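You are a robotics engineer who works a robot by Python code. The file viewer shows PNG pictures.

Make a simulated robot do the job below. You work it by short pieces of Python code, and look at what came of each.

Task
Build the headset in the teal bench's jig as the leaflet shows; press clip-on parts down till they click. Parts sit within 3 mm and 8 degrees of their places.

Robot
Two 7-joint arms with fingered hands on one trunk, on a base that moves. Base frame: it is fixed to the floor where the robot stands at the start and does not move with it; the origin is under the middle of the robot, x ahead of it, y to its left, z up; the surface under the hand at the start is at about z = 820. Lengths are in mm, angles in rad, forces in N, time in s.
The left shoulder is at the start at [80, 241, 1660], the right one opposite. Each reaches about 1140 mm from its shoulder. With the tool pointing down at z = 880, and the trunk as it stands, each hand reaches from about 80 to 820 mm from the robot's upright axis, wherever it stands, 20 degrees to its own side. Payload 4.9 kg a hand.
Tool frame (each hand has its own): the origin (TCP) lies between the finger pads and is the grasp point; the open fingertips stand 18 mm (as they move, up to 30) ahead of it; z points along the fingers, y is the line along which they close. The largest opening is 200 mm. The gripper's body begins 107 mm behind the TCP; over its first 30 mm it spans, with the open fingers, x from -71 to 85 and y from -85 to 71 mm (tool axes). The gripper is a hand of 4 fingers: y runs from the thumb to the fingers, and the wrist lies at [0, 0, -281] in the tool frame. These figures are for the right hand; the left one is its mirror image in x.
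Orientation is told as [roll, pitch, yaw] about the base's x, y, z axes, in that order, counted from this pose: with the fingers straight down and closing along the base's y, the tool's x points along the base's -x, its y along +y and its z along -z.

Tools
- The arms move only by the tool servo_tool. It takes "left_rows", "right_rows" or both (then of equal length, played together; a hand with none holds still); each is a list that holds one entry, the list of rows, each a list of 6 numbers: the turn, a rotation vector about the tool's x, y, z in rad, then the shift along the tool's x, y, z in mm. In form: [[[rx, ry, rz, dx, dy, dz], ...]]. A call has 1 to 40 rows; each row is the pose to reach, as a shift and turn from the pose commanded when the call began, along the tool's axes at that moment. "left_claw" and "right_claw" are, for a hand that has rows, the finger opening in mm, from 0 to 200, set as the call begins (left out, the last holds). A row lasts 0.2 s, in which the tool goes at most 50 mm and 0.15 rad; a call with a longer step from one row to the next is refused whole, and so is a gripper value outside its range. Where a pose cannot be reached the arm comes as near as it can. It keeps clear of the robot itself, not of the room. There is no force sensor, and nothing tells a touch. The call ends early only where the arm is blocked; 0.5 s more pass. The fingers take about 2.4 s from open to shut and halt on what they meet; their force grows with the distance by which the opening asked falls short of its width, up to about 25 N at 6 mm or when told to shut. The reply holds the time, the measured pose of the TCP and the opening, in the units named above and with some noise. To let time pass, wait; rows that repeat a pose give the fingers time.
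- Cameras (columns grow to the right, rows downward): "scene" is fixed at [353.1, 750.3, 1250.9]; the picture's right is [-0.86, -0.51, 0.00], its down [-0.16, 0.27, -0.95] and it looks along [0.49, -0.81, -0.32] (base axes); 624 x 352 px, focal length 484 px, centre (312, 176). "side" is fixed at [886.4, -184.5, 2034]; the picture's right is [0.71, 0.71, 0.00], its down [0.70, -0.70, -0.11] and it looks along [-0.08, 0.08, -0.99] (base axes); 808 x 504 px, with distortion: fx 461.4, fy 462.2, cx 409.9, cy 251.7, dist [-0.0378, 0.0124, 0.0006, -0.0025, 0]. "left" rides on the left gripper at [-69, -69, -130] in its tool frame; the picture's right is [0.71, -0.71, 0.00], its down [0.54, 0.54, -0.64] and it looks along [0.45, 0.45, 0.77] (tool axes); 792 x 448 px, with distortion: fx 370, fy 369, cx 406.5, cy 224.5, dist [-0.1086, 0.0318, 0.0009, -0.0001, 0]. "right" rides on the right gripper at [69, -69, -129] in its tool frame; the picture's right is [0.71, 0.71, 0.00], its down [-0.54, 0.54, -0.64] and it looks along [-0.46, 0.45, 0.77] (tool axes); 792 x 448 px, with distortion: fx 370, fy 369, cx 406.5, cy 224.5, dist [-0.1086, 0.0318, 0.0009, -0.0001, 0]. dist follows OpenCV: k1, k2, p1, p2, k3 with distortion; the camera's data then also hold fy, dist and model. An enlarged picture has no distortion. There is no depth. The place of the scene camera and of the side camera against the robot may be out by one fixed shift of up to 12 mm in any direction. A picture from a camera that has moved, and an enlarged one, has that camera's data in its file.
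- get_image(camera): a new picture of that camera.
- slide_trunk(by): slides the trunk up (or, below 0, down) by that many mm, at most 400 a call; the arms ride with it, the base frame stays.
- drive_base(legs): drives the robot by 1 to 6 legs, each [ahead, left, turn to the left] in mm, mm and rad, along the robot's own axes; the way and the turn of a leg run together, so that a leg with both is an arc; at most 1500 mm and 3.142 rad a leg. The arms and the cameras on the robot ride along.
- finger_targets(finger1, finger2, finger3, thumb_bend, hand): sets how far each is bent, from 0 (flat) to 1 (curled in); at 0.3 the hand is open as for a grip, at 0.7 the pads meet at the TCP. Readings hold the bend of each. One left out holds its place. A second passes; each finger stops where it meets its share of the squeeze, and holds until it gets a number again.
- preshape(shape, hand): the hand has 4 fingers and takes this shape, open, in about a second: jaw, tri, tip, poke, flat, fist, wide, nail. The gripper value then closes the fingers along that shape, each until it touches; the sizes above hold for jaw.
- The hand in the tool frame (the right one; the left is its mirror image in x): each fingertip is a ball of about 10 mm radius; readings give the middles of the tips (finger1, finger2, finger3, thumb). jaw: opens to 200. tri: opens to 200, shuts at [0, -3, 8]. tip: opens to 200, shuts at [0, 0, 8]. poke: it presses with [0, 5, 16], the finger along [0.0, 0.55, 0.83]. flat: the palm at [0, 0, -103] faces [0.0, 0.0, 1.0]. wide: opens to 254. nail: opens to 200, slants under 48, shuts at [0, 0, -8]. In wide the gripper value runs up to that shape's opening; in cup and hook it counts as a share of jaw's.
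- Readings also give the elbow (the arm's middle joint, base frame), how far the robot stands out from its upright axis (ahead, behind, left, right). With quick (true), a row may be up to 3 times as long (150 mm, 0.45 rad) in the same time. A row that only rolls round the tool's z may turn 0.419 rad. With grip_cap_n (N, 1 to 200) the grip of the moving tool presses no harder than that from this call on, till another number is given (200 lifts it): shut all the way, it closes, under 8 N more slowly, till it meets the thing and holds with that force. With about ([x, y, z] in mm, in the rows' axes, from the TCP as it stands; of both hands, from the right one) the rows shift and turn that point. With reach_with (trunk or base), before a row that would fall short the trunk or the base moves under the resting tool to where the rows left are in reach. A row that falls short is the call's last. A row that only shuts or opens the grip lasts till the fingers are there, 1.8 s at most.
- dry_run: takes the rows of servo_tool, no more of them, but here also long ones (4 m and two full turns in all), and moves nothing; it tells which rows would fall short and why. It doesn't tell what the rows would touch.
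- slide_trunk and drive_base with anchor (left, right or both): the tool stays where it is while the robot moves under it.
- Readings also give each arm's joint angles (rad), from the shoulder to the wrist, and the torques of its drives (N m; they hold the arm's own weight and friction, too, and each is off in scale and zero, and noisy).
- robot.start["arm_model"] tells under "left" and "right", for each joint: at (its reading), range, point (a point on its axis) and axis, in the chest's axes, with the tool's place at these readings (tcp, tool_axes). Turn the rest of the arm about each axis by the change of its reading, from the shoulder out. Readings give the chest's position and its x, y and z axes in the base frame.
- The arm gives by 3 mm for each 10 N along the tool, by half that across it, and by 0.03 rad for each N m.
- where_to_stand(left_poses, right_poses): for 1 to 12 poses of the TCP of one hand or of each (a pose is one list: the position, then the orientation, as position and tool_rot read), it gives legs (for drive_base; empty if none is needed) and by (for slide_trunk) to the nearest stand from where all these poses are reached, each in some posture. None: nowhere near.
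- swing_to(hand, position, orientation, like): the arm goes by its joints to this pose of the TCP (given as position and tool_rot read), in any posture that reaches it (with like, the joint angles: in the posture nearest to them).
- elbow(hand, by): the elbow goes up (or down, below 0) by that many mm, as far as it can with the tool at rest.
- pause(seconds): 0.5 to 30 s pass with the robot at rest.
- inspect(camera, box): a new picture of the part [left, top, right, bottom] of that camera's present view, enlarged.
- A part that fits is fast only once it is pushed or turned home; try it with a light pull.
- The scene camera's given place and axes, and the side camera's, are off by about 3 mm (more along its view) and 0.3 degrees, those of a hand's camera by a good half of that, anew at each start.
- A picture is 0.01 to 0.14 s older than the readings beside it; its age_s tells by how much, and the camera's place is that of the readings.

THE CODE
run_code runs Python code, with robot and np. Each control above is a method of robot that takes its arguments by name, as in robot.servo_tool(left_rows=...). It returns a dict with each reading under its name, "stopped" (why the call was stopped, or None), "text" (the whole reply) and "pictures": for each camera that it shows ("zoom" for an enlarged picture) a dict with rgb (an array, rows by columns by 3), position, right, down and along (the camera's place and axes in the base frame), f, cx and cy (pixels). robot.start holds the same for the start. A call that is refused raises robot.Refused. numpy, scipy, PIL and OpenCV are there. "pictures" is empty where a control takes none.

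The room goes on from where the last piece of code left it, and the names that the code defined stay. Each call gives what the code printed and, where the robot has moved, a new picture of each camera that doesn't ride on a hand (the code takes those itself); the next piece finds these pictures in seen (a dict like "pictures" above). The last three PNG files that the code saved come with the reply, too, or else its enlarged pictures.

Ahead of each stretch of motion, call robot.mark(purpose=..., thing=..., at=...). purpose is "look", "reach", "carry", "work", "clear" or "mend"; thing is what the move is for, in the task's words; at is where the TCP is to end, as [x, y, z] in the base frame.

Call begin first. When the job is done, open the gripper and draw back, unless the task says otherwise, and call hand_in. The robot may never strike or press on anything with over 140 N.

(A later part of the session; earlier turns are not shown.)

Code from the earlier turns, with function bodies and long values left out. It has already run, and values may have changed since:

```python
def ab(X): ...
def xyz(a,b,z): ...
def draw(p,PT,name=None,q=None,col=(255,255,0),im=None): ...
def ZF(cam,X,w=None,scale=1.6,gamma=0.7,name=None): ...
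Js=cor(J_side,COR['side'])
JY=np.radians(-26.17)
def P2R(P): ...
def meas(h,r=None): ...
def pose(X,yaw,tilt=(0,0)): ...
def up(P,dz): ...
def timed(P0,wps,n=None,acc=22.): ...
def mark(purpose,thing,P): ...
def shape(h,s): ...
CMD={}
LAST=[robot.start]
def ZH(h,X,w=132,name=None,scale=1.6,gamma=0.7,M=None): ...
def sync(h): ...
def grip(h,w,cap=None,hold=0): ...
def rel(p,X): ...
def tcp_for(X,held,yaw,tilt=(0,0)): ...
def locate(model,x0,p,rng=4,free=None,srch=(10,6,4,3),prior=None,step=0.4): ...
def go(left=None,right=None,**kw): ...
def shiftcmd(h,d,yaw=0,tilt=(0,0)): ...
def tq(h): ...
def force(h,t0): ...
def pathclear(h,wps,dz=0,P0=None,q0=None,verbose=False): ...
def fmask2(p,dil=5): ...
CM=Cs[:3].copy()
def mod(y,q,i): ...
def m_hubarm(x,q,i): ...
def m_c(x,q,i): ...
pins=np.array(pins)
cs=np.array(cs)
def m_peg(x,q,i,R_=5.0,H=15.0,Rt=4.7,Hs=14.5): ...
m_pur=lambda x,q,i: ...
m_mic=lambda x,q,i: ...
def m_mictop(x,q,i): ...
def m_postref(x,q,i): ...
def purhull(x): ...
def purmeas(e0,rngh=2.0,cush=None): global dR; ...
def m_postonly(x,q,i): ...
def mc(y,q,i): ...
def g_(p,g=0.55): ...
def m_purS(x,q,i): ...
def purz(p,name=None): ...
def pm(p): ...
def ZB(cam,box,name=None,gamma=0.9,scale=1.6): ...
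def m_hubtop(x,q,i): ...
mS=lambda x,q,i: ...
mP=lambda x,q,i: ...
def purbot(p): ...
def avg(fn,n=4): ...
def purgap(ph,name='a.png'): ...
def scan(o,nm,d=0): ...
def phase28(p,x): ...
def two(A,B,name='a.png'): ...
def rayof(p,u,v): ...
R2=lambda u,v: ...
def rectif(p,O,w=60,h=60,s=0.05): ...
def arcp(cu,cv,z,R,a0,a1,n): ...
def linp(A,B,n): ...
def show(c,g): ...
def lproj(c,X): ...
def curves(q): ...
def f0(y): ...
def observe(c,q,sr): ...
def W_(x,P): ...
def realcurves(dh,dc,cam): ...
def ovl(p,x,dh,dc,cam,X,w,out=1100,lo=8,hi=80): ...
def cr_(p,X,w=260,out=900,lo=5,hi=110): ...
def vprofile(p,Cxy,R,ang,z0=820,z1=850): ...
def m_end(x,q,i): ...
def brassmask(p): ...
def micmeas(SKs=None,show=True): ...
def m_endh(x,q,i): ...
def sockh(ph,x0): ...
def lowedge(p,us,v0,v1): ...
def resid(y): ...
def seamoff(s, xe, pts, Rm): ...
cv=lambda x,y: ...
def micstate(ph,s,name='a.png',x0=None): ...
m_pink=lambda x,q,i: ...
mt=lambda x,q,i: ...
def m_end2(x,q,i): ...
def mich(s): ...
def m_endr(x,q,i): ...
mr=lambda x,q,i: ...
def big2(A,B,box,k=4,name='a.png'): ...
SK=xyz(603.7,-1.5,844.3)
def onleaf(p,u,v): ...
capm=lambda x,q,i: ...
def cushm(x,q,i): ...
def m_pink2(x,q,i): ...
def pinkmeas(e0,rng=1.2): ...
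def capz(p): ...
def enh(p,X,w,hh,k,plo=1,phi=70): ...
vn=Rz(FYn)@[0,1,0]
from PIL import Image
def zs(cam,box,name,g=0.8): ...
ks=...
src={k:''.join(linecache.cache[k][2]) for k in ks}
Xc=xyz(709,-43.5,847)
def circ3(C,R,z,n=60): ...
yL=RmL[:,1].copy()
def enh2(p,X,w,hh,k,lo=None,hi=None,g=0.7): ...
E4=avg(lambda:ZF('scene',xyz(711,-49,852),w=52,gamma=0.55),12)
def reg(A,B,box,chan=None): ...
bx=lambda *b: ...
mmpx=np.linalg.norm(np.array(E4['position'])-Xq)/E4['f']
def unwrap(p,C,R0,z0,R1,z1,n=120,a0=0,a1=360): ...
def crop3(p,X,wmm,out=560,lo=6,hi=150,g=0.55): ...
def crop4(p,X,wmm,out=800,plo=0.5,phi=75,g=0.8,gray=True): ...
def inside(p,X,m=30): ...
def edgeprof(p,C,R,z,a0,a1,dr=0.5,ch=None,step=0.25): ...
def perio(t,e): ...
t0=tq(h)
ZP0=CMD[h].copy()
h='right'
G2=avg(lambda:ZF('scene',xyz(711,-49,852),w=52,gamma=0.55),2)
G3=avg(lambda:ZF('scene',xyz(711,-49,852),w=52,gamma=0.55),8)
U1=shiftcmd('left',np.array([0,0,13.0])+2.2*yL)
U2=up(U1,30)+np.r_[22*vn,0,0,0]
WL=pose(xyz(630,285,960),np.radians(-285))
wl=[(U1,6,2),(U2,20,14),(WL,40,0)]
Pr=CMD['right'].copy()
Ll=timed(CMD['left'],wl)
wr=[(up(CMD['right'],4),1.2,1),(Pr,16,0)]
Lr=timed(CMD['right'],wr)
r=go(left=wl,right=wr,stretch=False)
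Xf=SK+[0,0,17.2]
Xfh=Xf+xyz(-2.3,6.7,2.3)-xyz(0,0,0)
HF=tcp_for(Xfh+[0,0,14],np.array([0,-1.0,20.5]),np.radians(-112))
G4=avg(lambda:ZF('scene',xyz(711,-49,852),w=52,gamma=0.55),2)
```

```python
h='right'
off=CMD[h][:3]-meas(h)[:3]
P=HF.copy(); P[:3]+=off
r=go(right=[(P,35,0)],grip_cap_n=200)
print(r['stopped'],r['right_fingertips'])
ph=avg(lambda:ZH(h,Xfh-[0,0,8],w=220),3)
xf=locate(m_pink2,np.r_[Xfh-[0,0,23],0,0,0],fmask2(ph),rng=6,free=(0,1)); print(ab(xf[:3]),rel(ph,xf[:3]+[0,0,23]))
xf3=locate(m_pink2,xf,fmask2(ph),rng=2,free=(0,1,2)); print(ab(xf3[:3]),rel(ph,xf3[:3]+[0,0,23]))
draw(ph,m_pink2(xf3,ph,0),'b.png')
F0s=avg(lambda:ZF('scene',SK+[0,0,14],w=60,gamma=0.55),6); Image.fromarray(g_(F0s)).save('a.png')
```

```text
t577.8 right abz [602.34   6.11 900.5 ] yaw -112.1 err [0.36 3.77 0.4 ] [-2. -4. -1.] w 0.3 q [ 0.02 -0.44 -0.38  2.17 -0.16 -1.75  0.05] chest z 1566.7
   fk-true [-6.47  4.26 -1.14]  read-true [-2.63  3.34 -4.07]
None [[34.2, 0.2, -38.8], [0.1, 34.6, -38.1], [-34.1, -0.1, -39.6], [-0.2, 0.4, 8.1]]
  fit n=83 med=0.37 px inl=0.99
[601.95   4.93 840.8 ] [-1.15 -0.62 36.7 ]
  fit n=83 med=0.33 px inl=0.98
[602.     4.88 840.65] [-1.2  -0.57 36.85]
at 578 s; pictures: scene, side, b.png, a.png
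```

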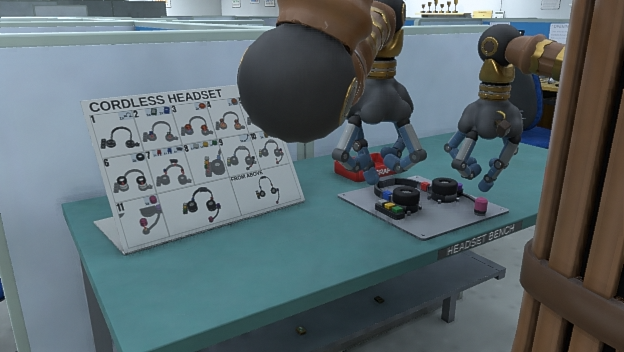

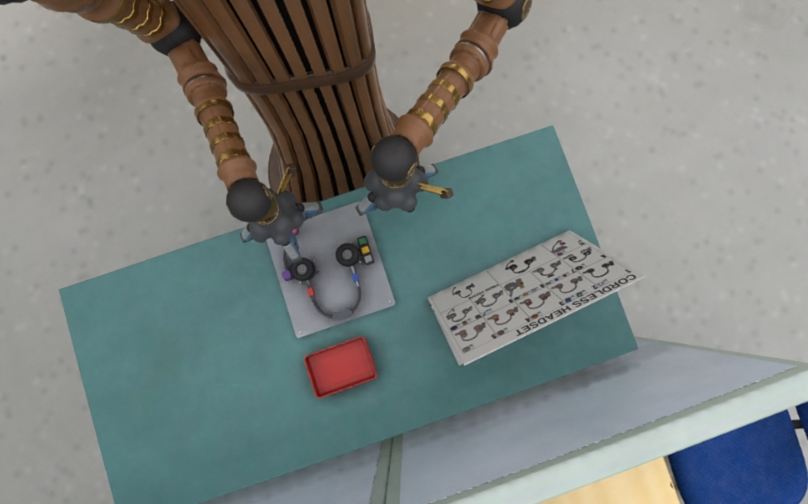

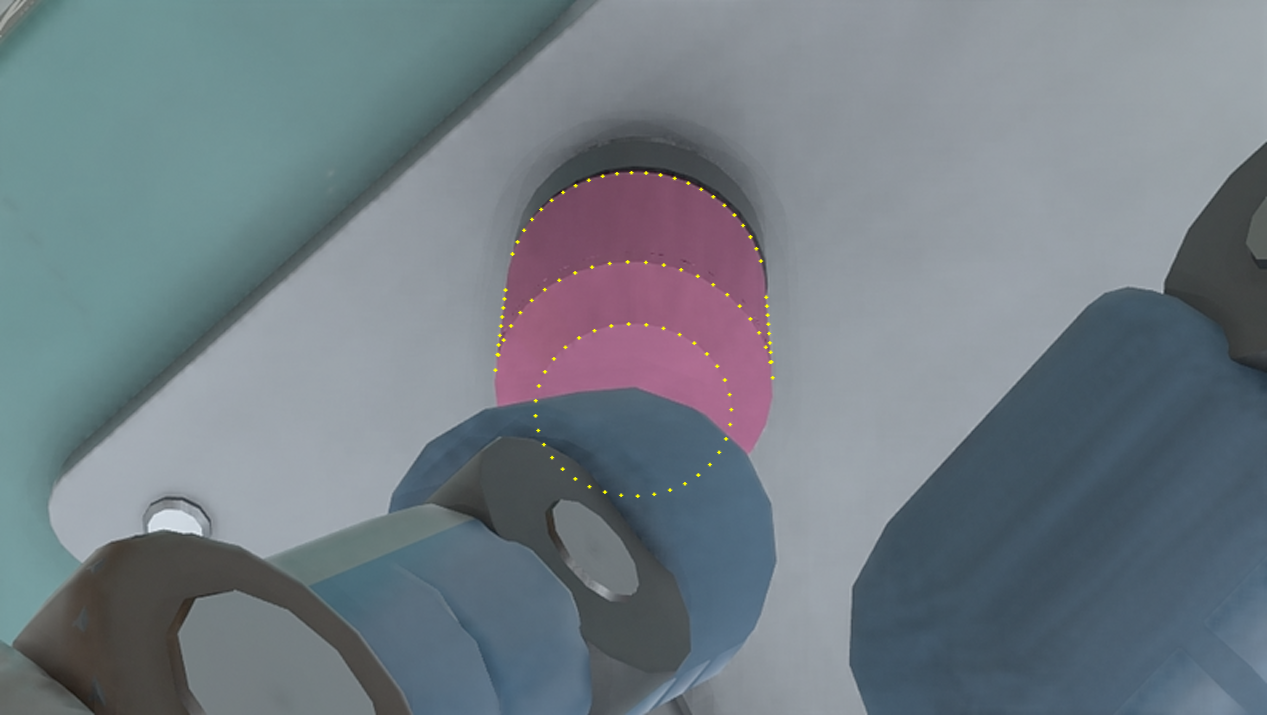

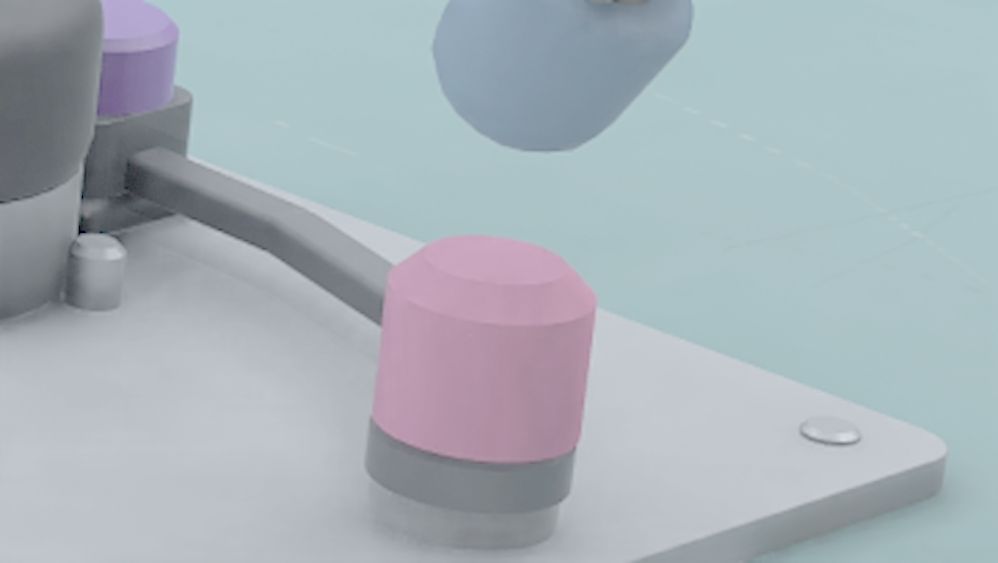

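```python
h='right'
Rm=P2R(meas(h)); t0=tq(h); ZF0=CMD[h].copy()
C1=shiftcmd(h,Rm@np.array([-1.2,2.6,14.5])); C2=shiftcmd(h,Rm@np.array([-1.2,0.8,25.0]))
mark('work','pink foam (press home)',C2)
r=go(right=[(C1,8,2),(C2,3.5,0)],hold=1,grip_cap_n=200)
print(force(h,t0),r['right_fingertips'])
F1s=avg(lambda:ZF('scene',SK+[0,0,14],w=60,gamma=0.55),4)
mm2=((SK-np.array(F0s['position']))@np.array(F0s['along']))/F0s['f']
def foamshift(A,B):
    for nm,b in (('foam foot',[385,425,570,468]),('base foot',[375,482,565,525]),('cap',[100,20,185,125])): print('  ',nm,np.round(reg(A,B,b)*mm2,2))
foamshift(F0s,F1s)
two(F0s,F1s)
```

```text
t579.5 right abz [600.9    3.84 879.1 ] yaw -112.0 err [-2.32  3.82  4.  ] [-2.  1.  1.] w 0.3 q [ 0.02 -0.44 -0.36  2.12 -0.15 -1.7   0.05] chest z 1566.8
   fk-true [-7.77  3.92  1.87]  read-true [-5.06  2.2  -0.47]
(np.float64(-9.426003042313884), array([  1.64,  -2.43, -11.16])) [[34.2, 0.2, -38.8], [0.1, 34.6, -38.1], [-34.1, -0.1, -39.6], [-0.2, 3.3, 6.2]]
   foam foot [-0.66  1.25]
   base foot [-0.12  0.16]
   cap [-0.21  0.04]
at 579 s; pictures: scene, side, a.png
```

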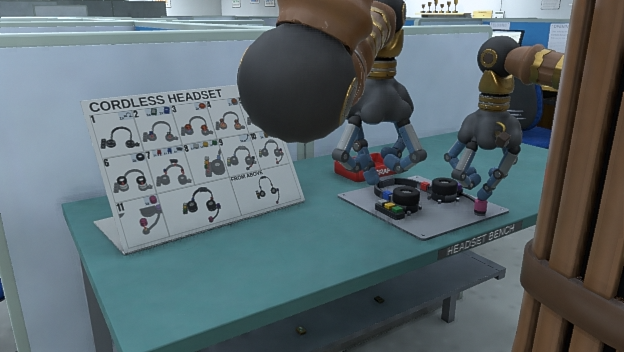

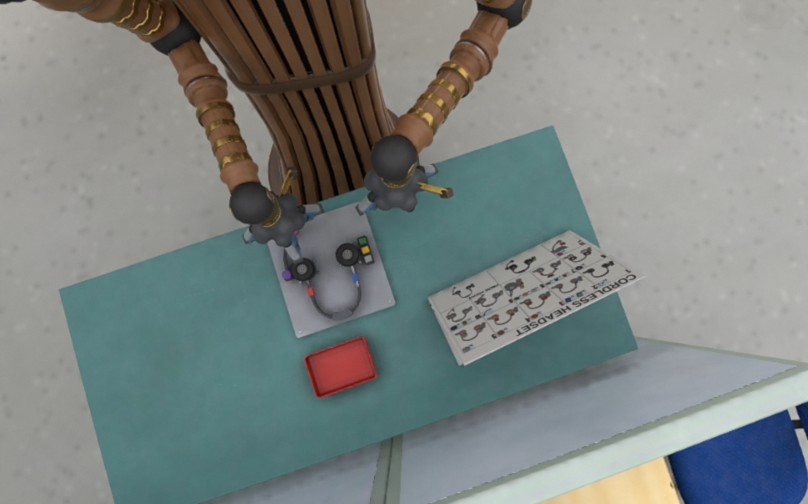

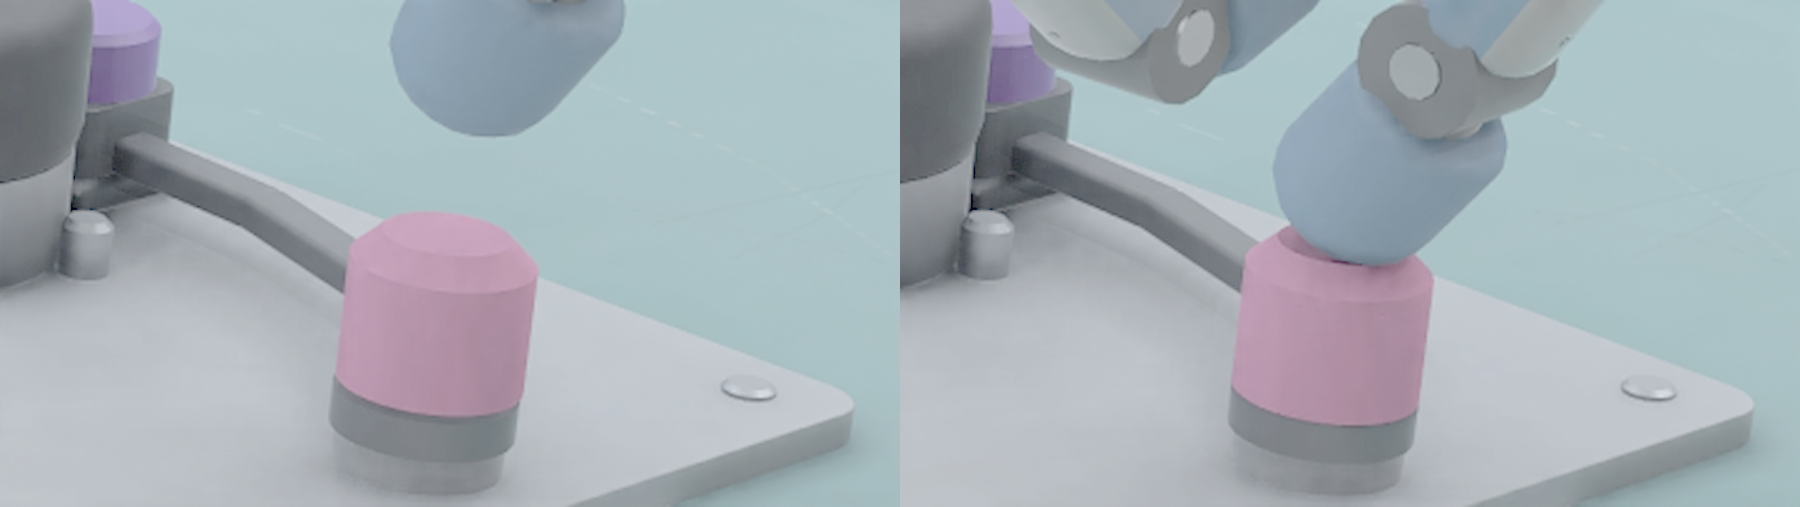

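```python
h='right'
C3=shiftcmd(h,Rm@np.array([0,-0.6,3.0]))
r=go(right=[(C3,2,0)])
print(force(h,t0),r['right_fingertips'])
PK=pose(xyz(640,-250,965),np.radians(-112))
Cup=up(C1,30)
mark('clear','pink foam',Cup)
r=go(right=[(C1,6,2),(Cup,16,0)])
F2s=avg(lambda:ZF('scene',SK+[0,0,14],w=60,gamma=0.55),8)
foamshift(F0s,F2s)
iA,_=crop4(F0s,xyz(603.5,-1.5,838),36,800,phi=70); iB,_=crop4(F2s,xyz(603.5,-1.5,838),36,800,phi=70)
Image.fromarray(np.hstack([iA,iB])).save('a.png')
ph=avg(lambda:ZH(h,Xfh-[0,0,14],w=160),3); Image.fromarray(g_(ph,0.6)).save('b.png')
G5=avg(lambda:ZF('scene',xyz(711,-49,852),w=52,gamma=0.55),3); print('capz',capz(G5))
```

```text
t580.1 right abz [600.09   4.33 878.4 ] yaw -112.0 err [-2.28  4.4   6.3 ] [-3. -1.  1.] w 0.3 q [ 0.02 -0.44 -0.36  2.12 -0.15 -1.7   0.05] chest z 1566.2
   fk-true [-8.89  3.18  3.47]  read-true [-5.27  2.74  1.83]
(np.float64(-14.52231353550673), array([  2.14,  -2.91, -16.71])) [[34.2, 0.2, -38.8], [0.1, 34.6, -38.1], [-34.1, -0.1, -39.6], [0.3, 2.5, 5.5]]
t581.5 right abz [603.8    2.26 914.4 ] yaw -112.0 err [-2.05  1.78 -1.21] [-2.  1.  1.] w 0.3 q [ 0.02 -0.43 -0.37  2.2  -0.16 -1.79  0.05] chest z 1566.1
   fk-true [-8.77  2.41 -3.2 ]  read-true [-3.91  0.49 -5.68]
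   foam foot [-0.61  0.97]
   base foot [-0.16 -0.11]
   cap [-0.31 -0.07]
capz 843.5
at 581 s; pictures: scene, side, a.png, b.png
```

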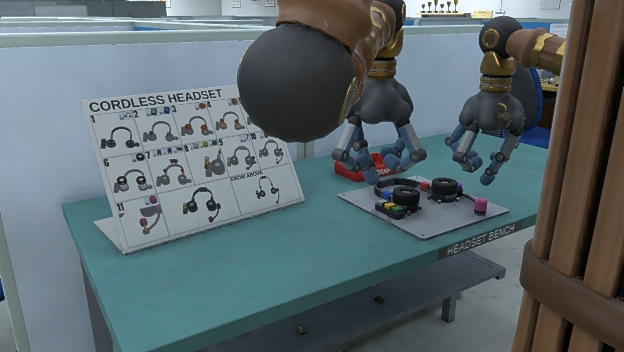

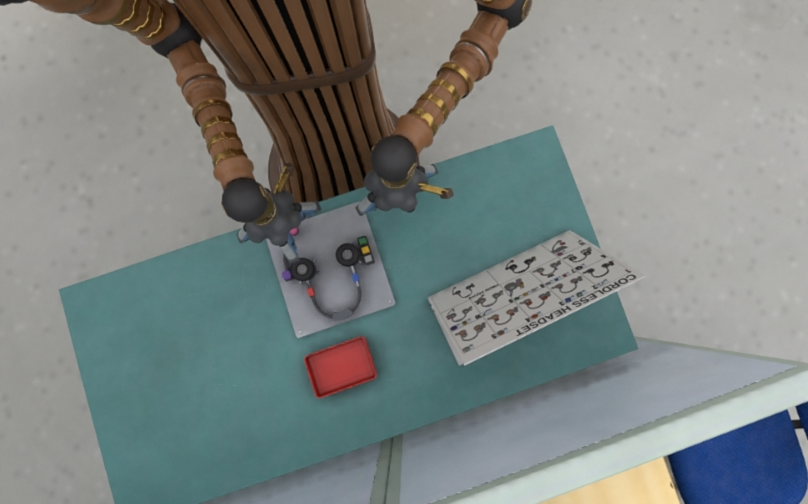

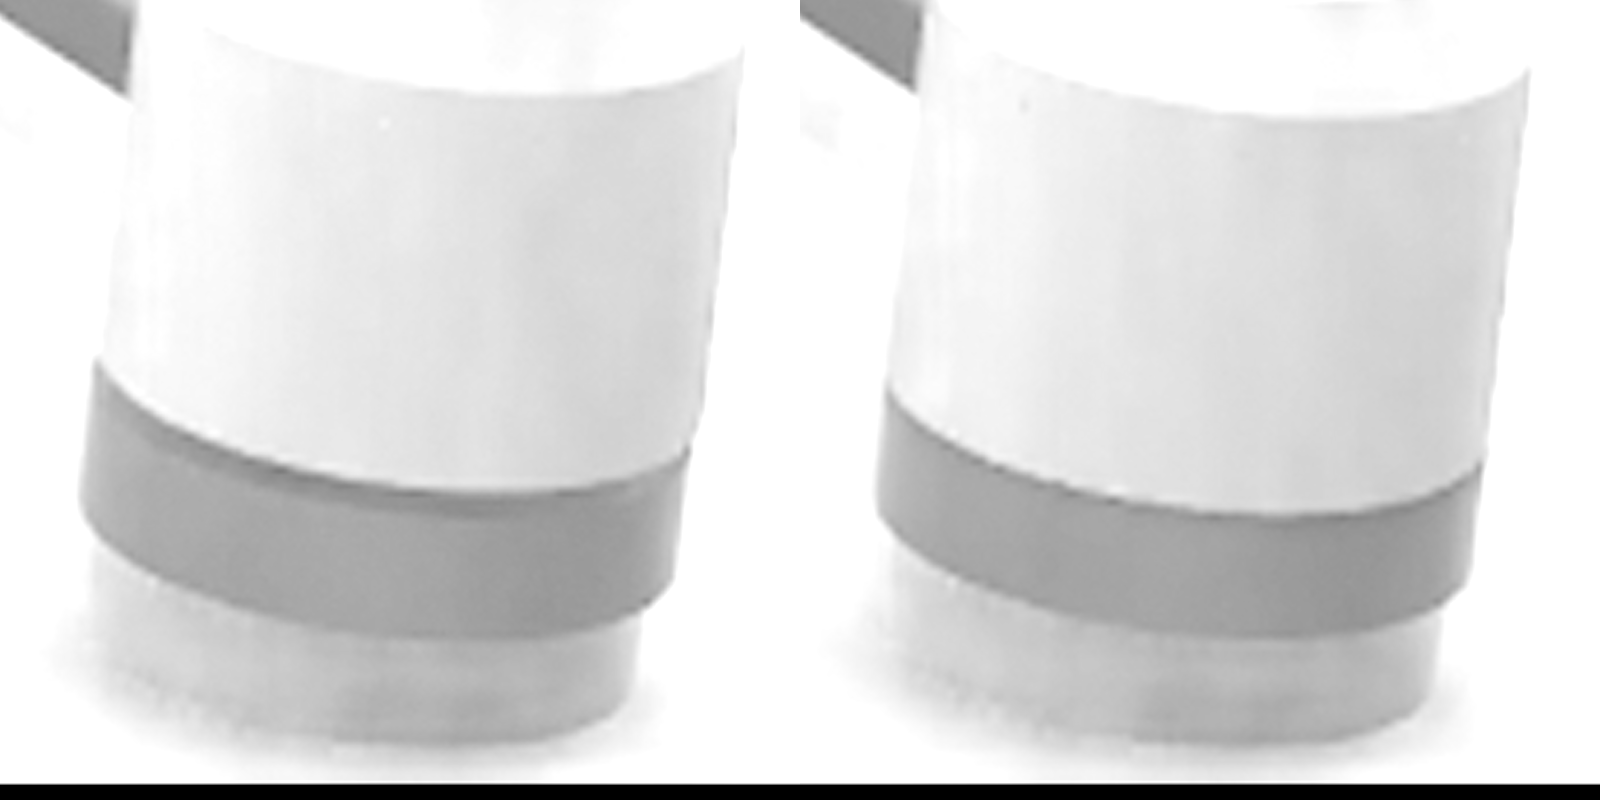

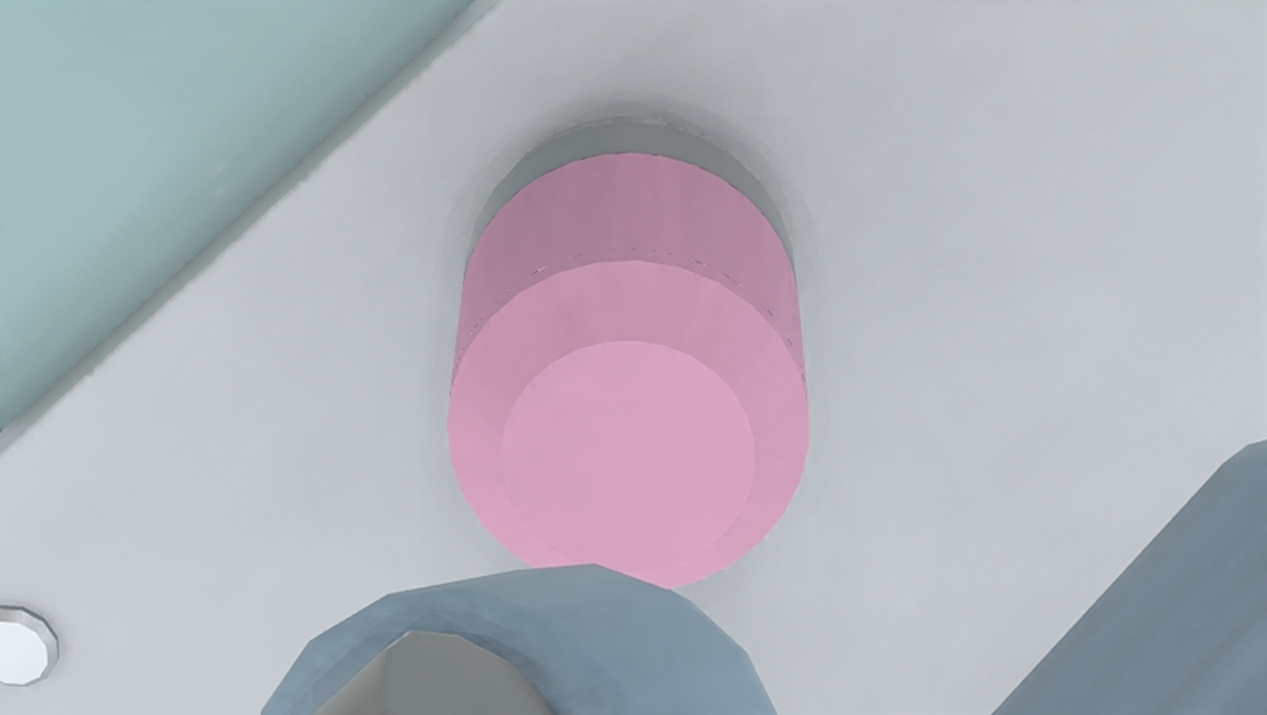

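```python
V1=avg(lambda:ZF('scene',xyz(735,130,845),w=70),10)
V2=avg(lambda:ZF('scene',xyz(735,0,848),w=70),10)
V3=avg(lambda:ZF('scene',xyz(835,60,842),w=70),10)
for p,n in ((V1,'a.png'),(V2,'b.png'),(V3,'c.png')):
    Image.fromarray(g_(p,0.55)).resize((1500,846),Image.LANCZOS).save(n)
```

```text
at 581 s; pictures: a.png, b.png, c.png
```

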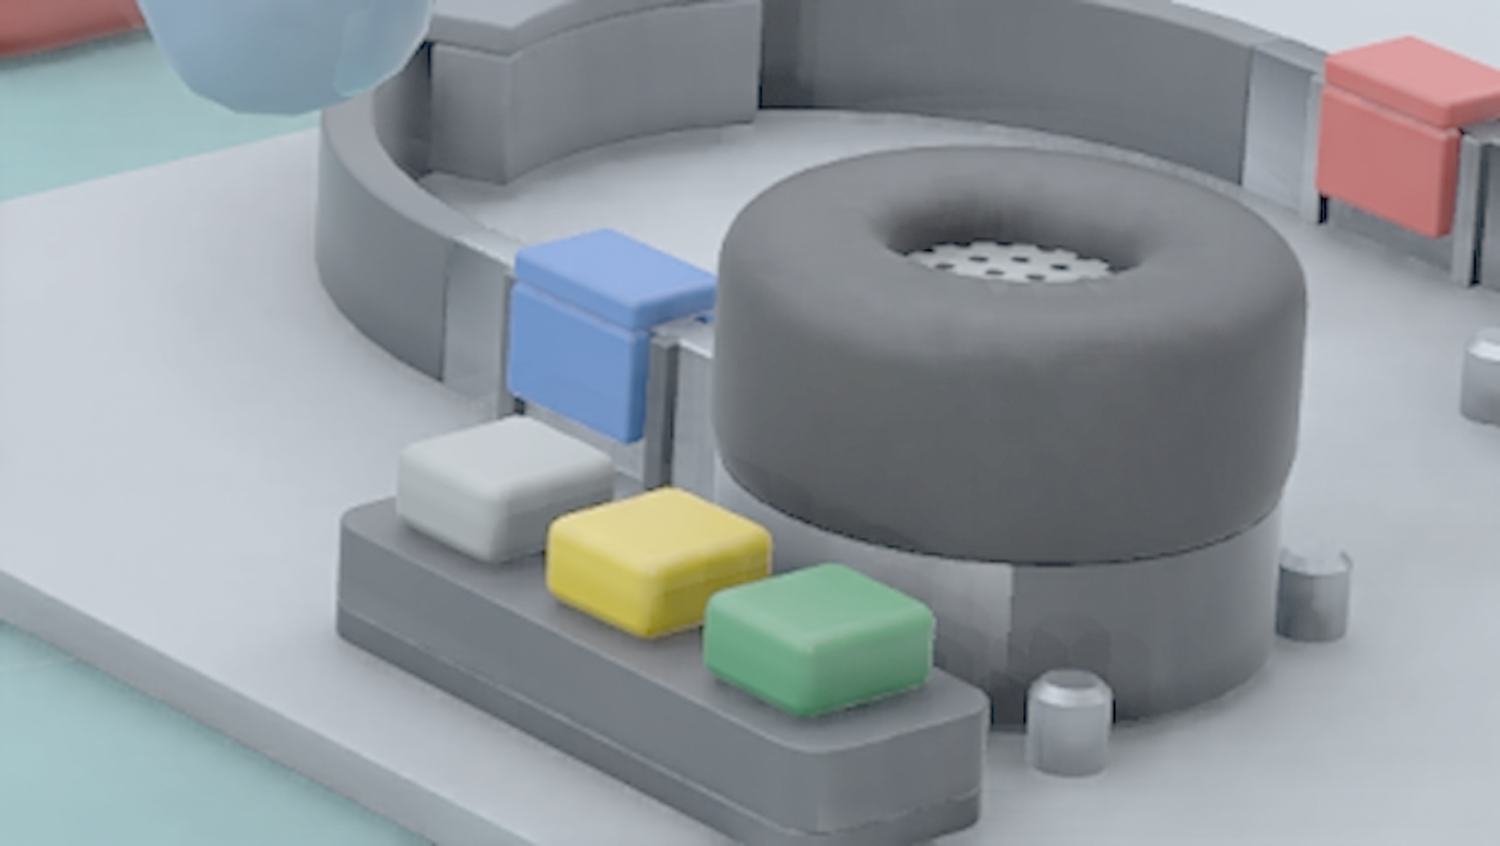

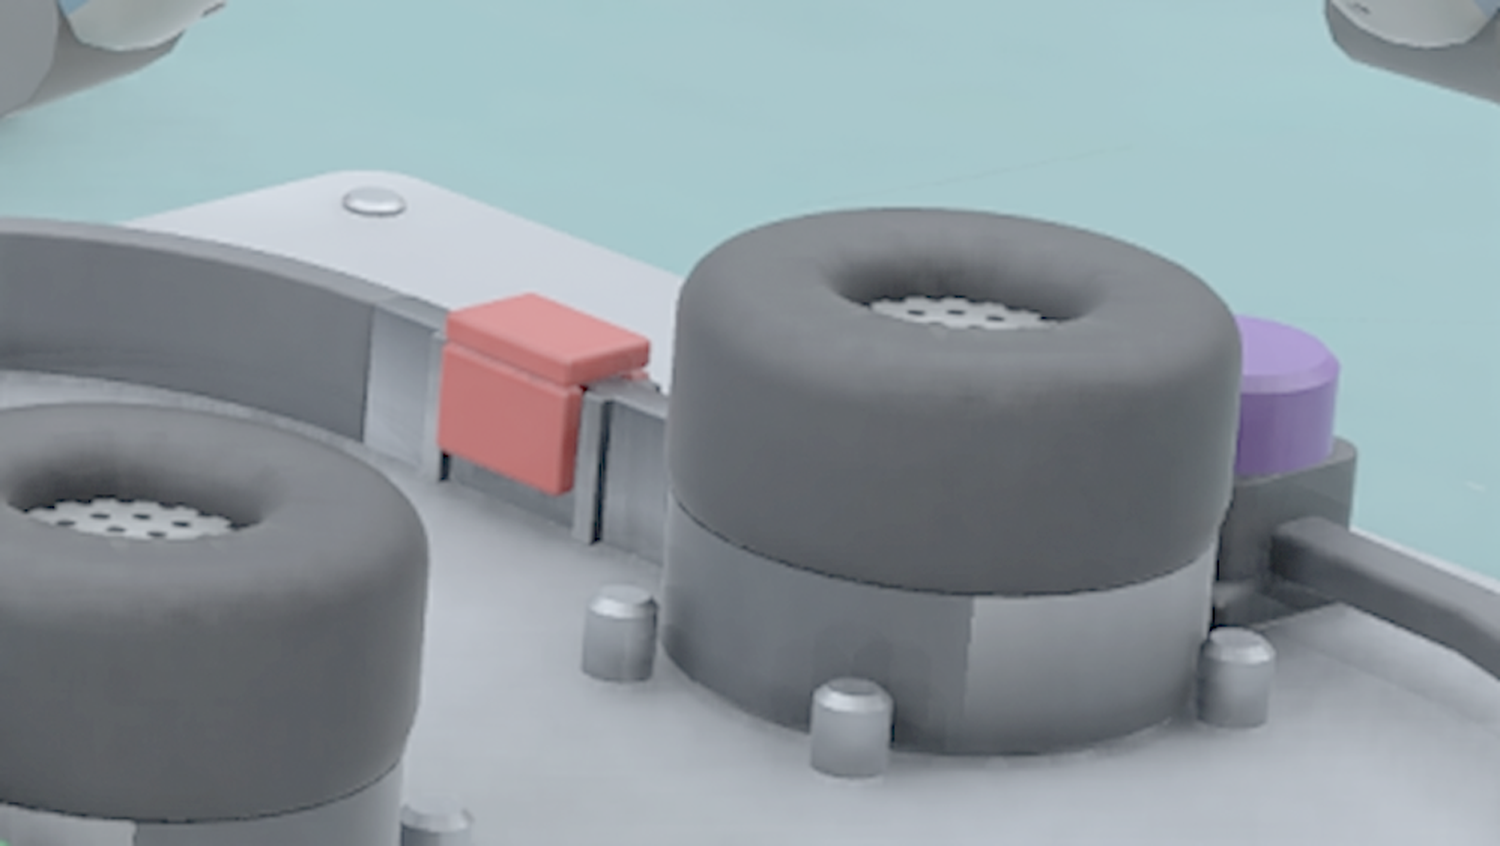

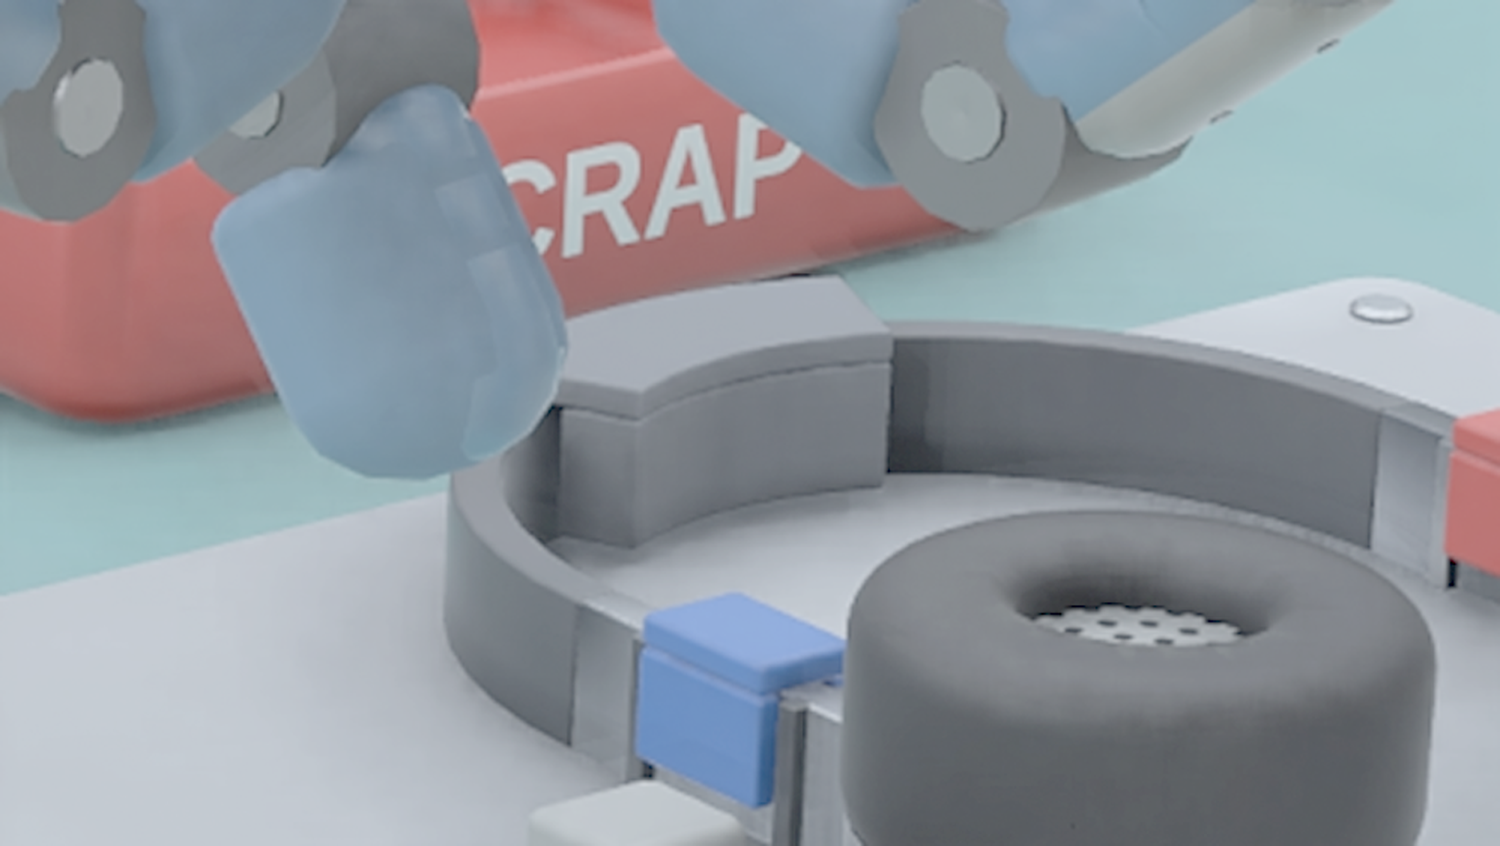

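```python
D5=avg(lambda:ZF('side',xyz(735,55,840),w=100),6)
Image.fromarray(g_(D5,0.7)).save('a.png')
print(np.array([ab(p) for p in pins]), np.array([ab(p) for p in cs]), ab(CM[:3]) if 'CM' in globals() else '', np.degrees(JY))
cc=[]
for X in (xyz(712.6,114.8,865),xyz(711.7,-4.8,865)):
    cc.append(locate(m_c,np.r_[X,12.9],D5,rng=3,free=(0,1),srch=(5,3))[:3]); print(ab(cc[-1]))
Image.fromarray(g_(Js,0.7)).save('b.png')
```

```text
[[695.95  25.03 836.  ]
 [729.97  25.82 836.  ]
 [738.53 -25.31 836.  ]
 [729.26  86.83 836.  ]
 [737.97 137.31 836.  ]] [[711.78  -3.28 865.  ]
 [712.17 116.43 865.  ]] [712.   162.93 839.  ] -26.17
  fit n=30 med=0.52 px inl=0.97
[712.92 115.04 865.  ]
  fit n=29 med=0.53 px inl=0.72
[711.95  -4.62 865.  ]
at 581 s; pictures: a.png, b.png
```

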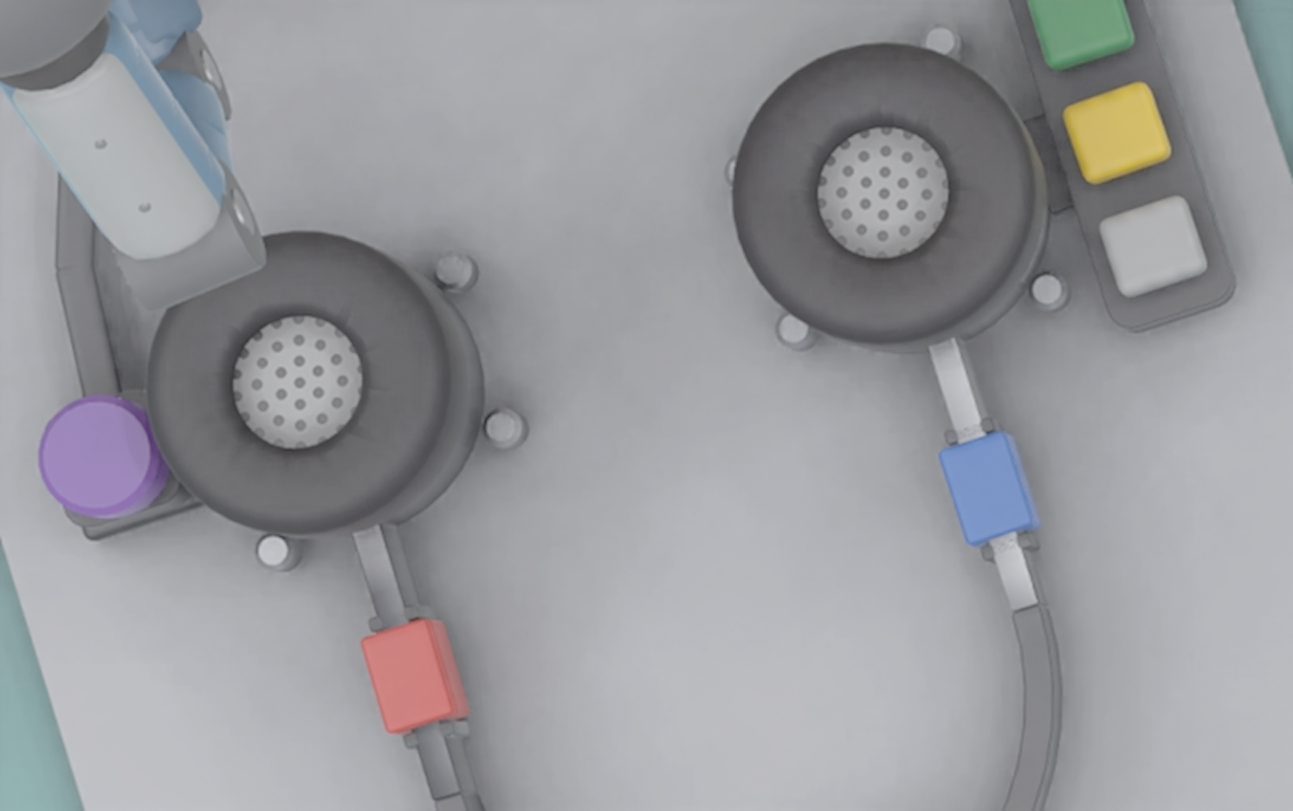

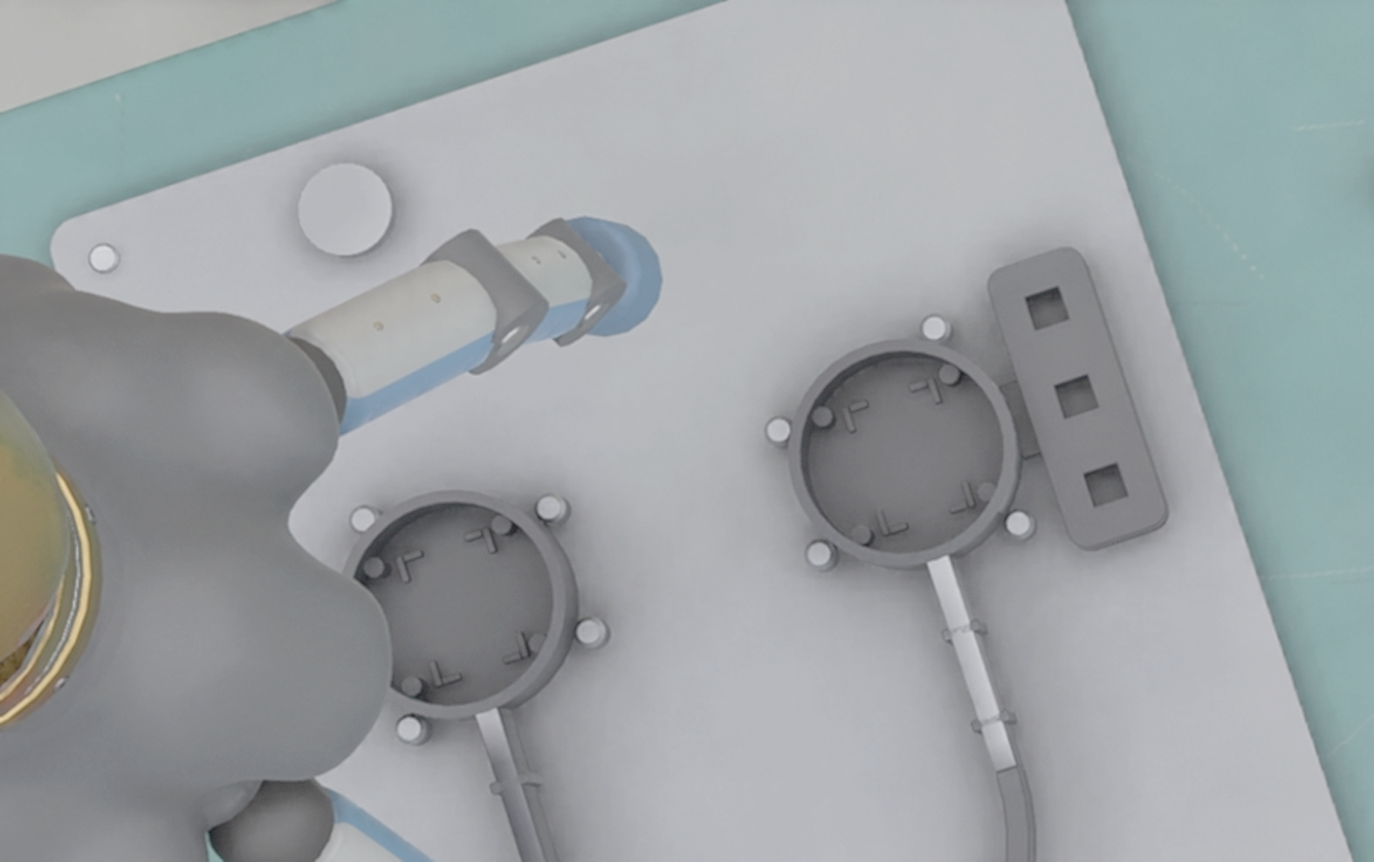

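```python
sync('left'); sync('right')
EL=pose(xyz(600,310,1020),np.radians(-285)); ER=pose(xyz(590,-200,1020),np.radians(-112))
wl=[(EL,25,0)]; wr=[(up(CMD['right'],35),30,25),(ER,45,0)]
pathclear('left',wl); pathclear('right',wr)
go(left=wl,right=wr,dry=True)
mark('clear','headset',ER)
r=go(left=wl,right=wr,lc=200,rc=200,grip_cap_n=200)
print(r['stopped'],r['left_fingertips'],r['right_fingertips'])
```

```text
4 rows {'fore': 396, 'wrist': 387, 'neck': 329, 'hand': 217, 'cam': 277, 'wall_hand': 523, 'wall_cam': 518, '-err': -0.0} q [-1.07 -0.67  0.52  2.54  0.34 -1.93 -2.02]
8 rows {'fore': 475, 'wrist': 466, 'neck': 415, 'hand': 317, 'cam': 441, 'wall_hand': 543, 'wall_cam': 665, '-err': -0.0} q [ 1.28 -0.51 -0.76  2.42 -0.38 -2.01 -0.99]
8 rows; every row is in reach
left fingertips at the last pose, as now bent (base frame): [[684.0, 46.0, 1058.0], [642.0, 21.0, 1058.0], [666.0, -21.0, 1059.0], [675.0, 12.0, 1012.0]]
right fingertips at the last pose, as now bent (base frame): [[454.0, -408.0, 1060.0], [473.0, -452.0, 1059.0], [429.0, -471.0, 1060.0], [440.0, -439.0, 1013.0]]
t588.2 left abz [ 600.39  309.78 1020.2 ] yaw -284.6 err [ 0.25 -0.37  0.2 ] [-1. -2.  7.] w 0.0 q [-1.06 -0.68  0.51  2.56  0.33 -1.92 -2.  ] chest z 1566.5
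t588.2 right abz [ 589.15 -199.83 1020.1 ] yaw -112.0 err [-0.69  0.53  0.1 ] [-1.  2.  1.] w 0.3 q [-1.34 -0.91  0.91  2.44  0.68 -1.72  0.56] chest z 1566.5
   fk-true [-2.27 -2.56  2.04]  read-true [ 3.3  -1.92 -0.59]
   fk-true [-9.39  1.5  -2.46]  read-true [-4.76  0.67 -5.58]
None [[-35.0, 0.5, -38.2], [-0.3, 33.8, -38.5], [33.6, 0.2, -38.8], [-0.7, -0.1, 8.4]] [[34.2, 0.2, -38.8], [0.1, 34.6, -38.1], [-34.1, -0.1, -39.6], [0.0, 0.1, 8.4]]
at 588 s; pictures: scene, side
```

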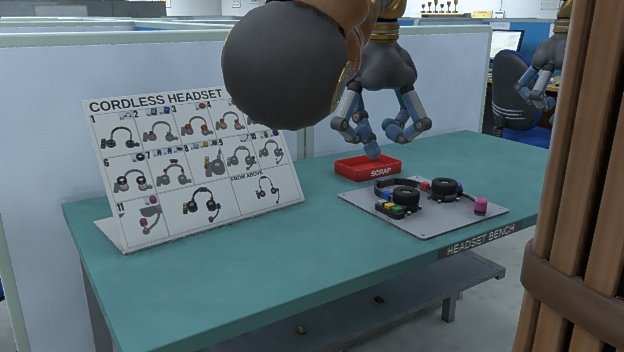

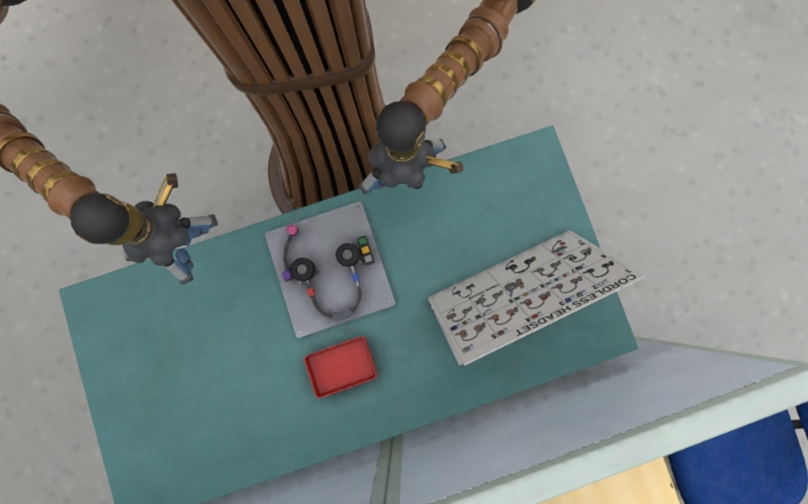

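```python
mark('clear','headset',ER)
shape('right','jaw'); shape('left','jaw')
D6=avg(lambda:ZF('side',xyz(725,55,840),w=190),4); Image.fromarray(np.rot90(g_(D6,0.7),2)).save('a.png')
S6=avg(lambda:ZF('scene',xyz(720,50,845),w=170),4); Image.fromarray(g_(S6,0.6)).resize((1500,846),Image.LANCZOS).save('b.png')
G6=avg(lambda:ZF('scene',xyz(711,-49,852),w=52,gamma=0.55),3); print('capz',capz(G6))
F3s=avg(lambda:ZF('scene',SK+[0,0,14],w=60,gamma=0.55),4); foamshift(F0s,F3s)
zs('scene',[165,170,295,235],'c.png') if callable(zs) else None
print(LAST[0]['left_fingertips'],LAST[0]['right_fingertips'])
```

```text
t589.1 right abz [ 589.1  -199.96 1020.1 ] yaw -112.0 err [-0.79  0.43  0.1 ] [-1.  3.  1.] w 189.7 q [-1.34 -0.92  0.91  2.44  0.68 -1.72  0.56] chest z 1566.5
[[104.8, 0.1, 9.3], [0.4, 104.8, 8.7], [-104.5, -0.2, 8.4], [0.6, -108.5, 8.8]] [0.32, 0.32, 0.32, 0.32]
t590.2 left abz [ 598.96  310.41 1020.5 ] yaw -284.6 err [-0.75  0.83  0.5 ] [-1. -4.  7.] w 189.9 q [-1.06 -0.69  0.51  2.56  0.33 -1.92 -2.  ] chest z 1566.5
[[-105.0, 0.1, 8.5], [-0.7, 105.6, 9.2], [105.1, -0.2, 8.8], [0.2, -107.7, 9.2]] [0.32, 0.32, 0.32, 0.32]
capz 843.5
   foam foot [-0.61  0.97]
   base foot [-0.07 -0.11]
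   cap [-0.32 -0.1 ]
[[-105.0, 0.1, 8.5], [-0.7, 105.6, 9.2], [105.1, -0.2, 8.8], [0.2, -107.7, 9.2]] [[110.3, -0.5, 8.4], [0.4, 110.0, 8.4], [-109.9, -0.7, 8.2], [0.4, -109.6, 8.8]]
at 590 s; pictures: scene, side, a.png, b.png, c.png
```

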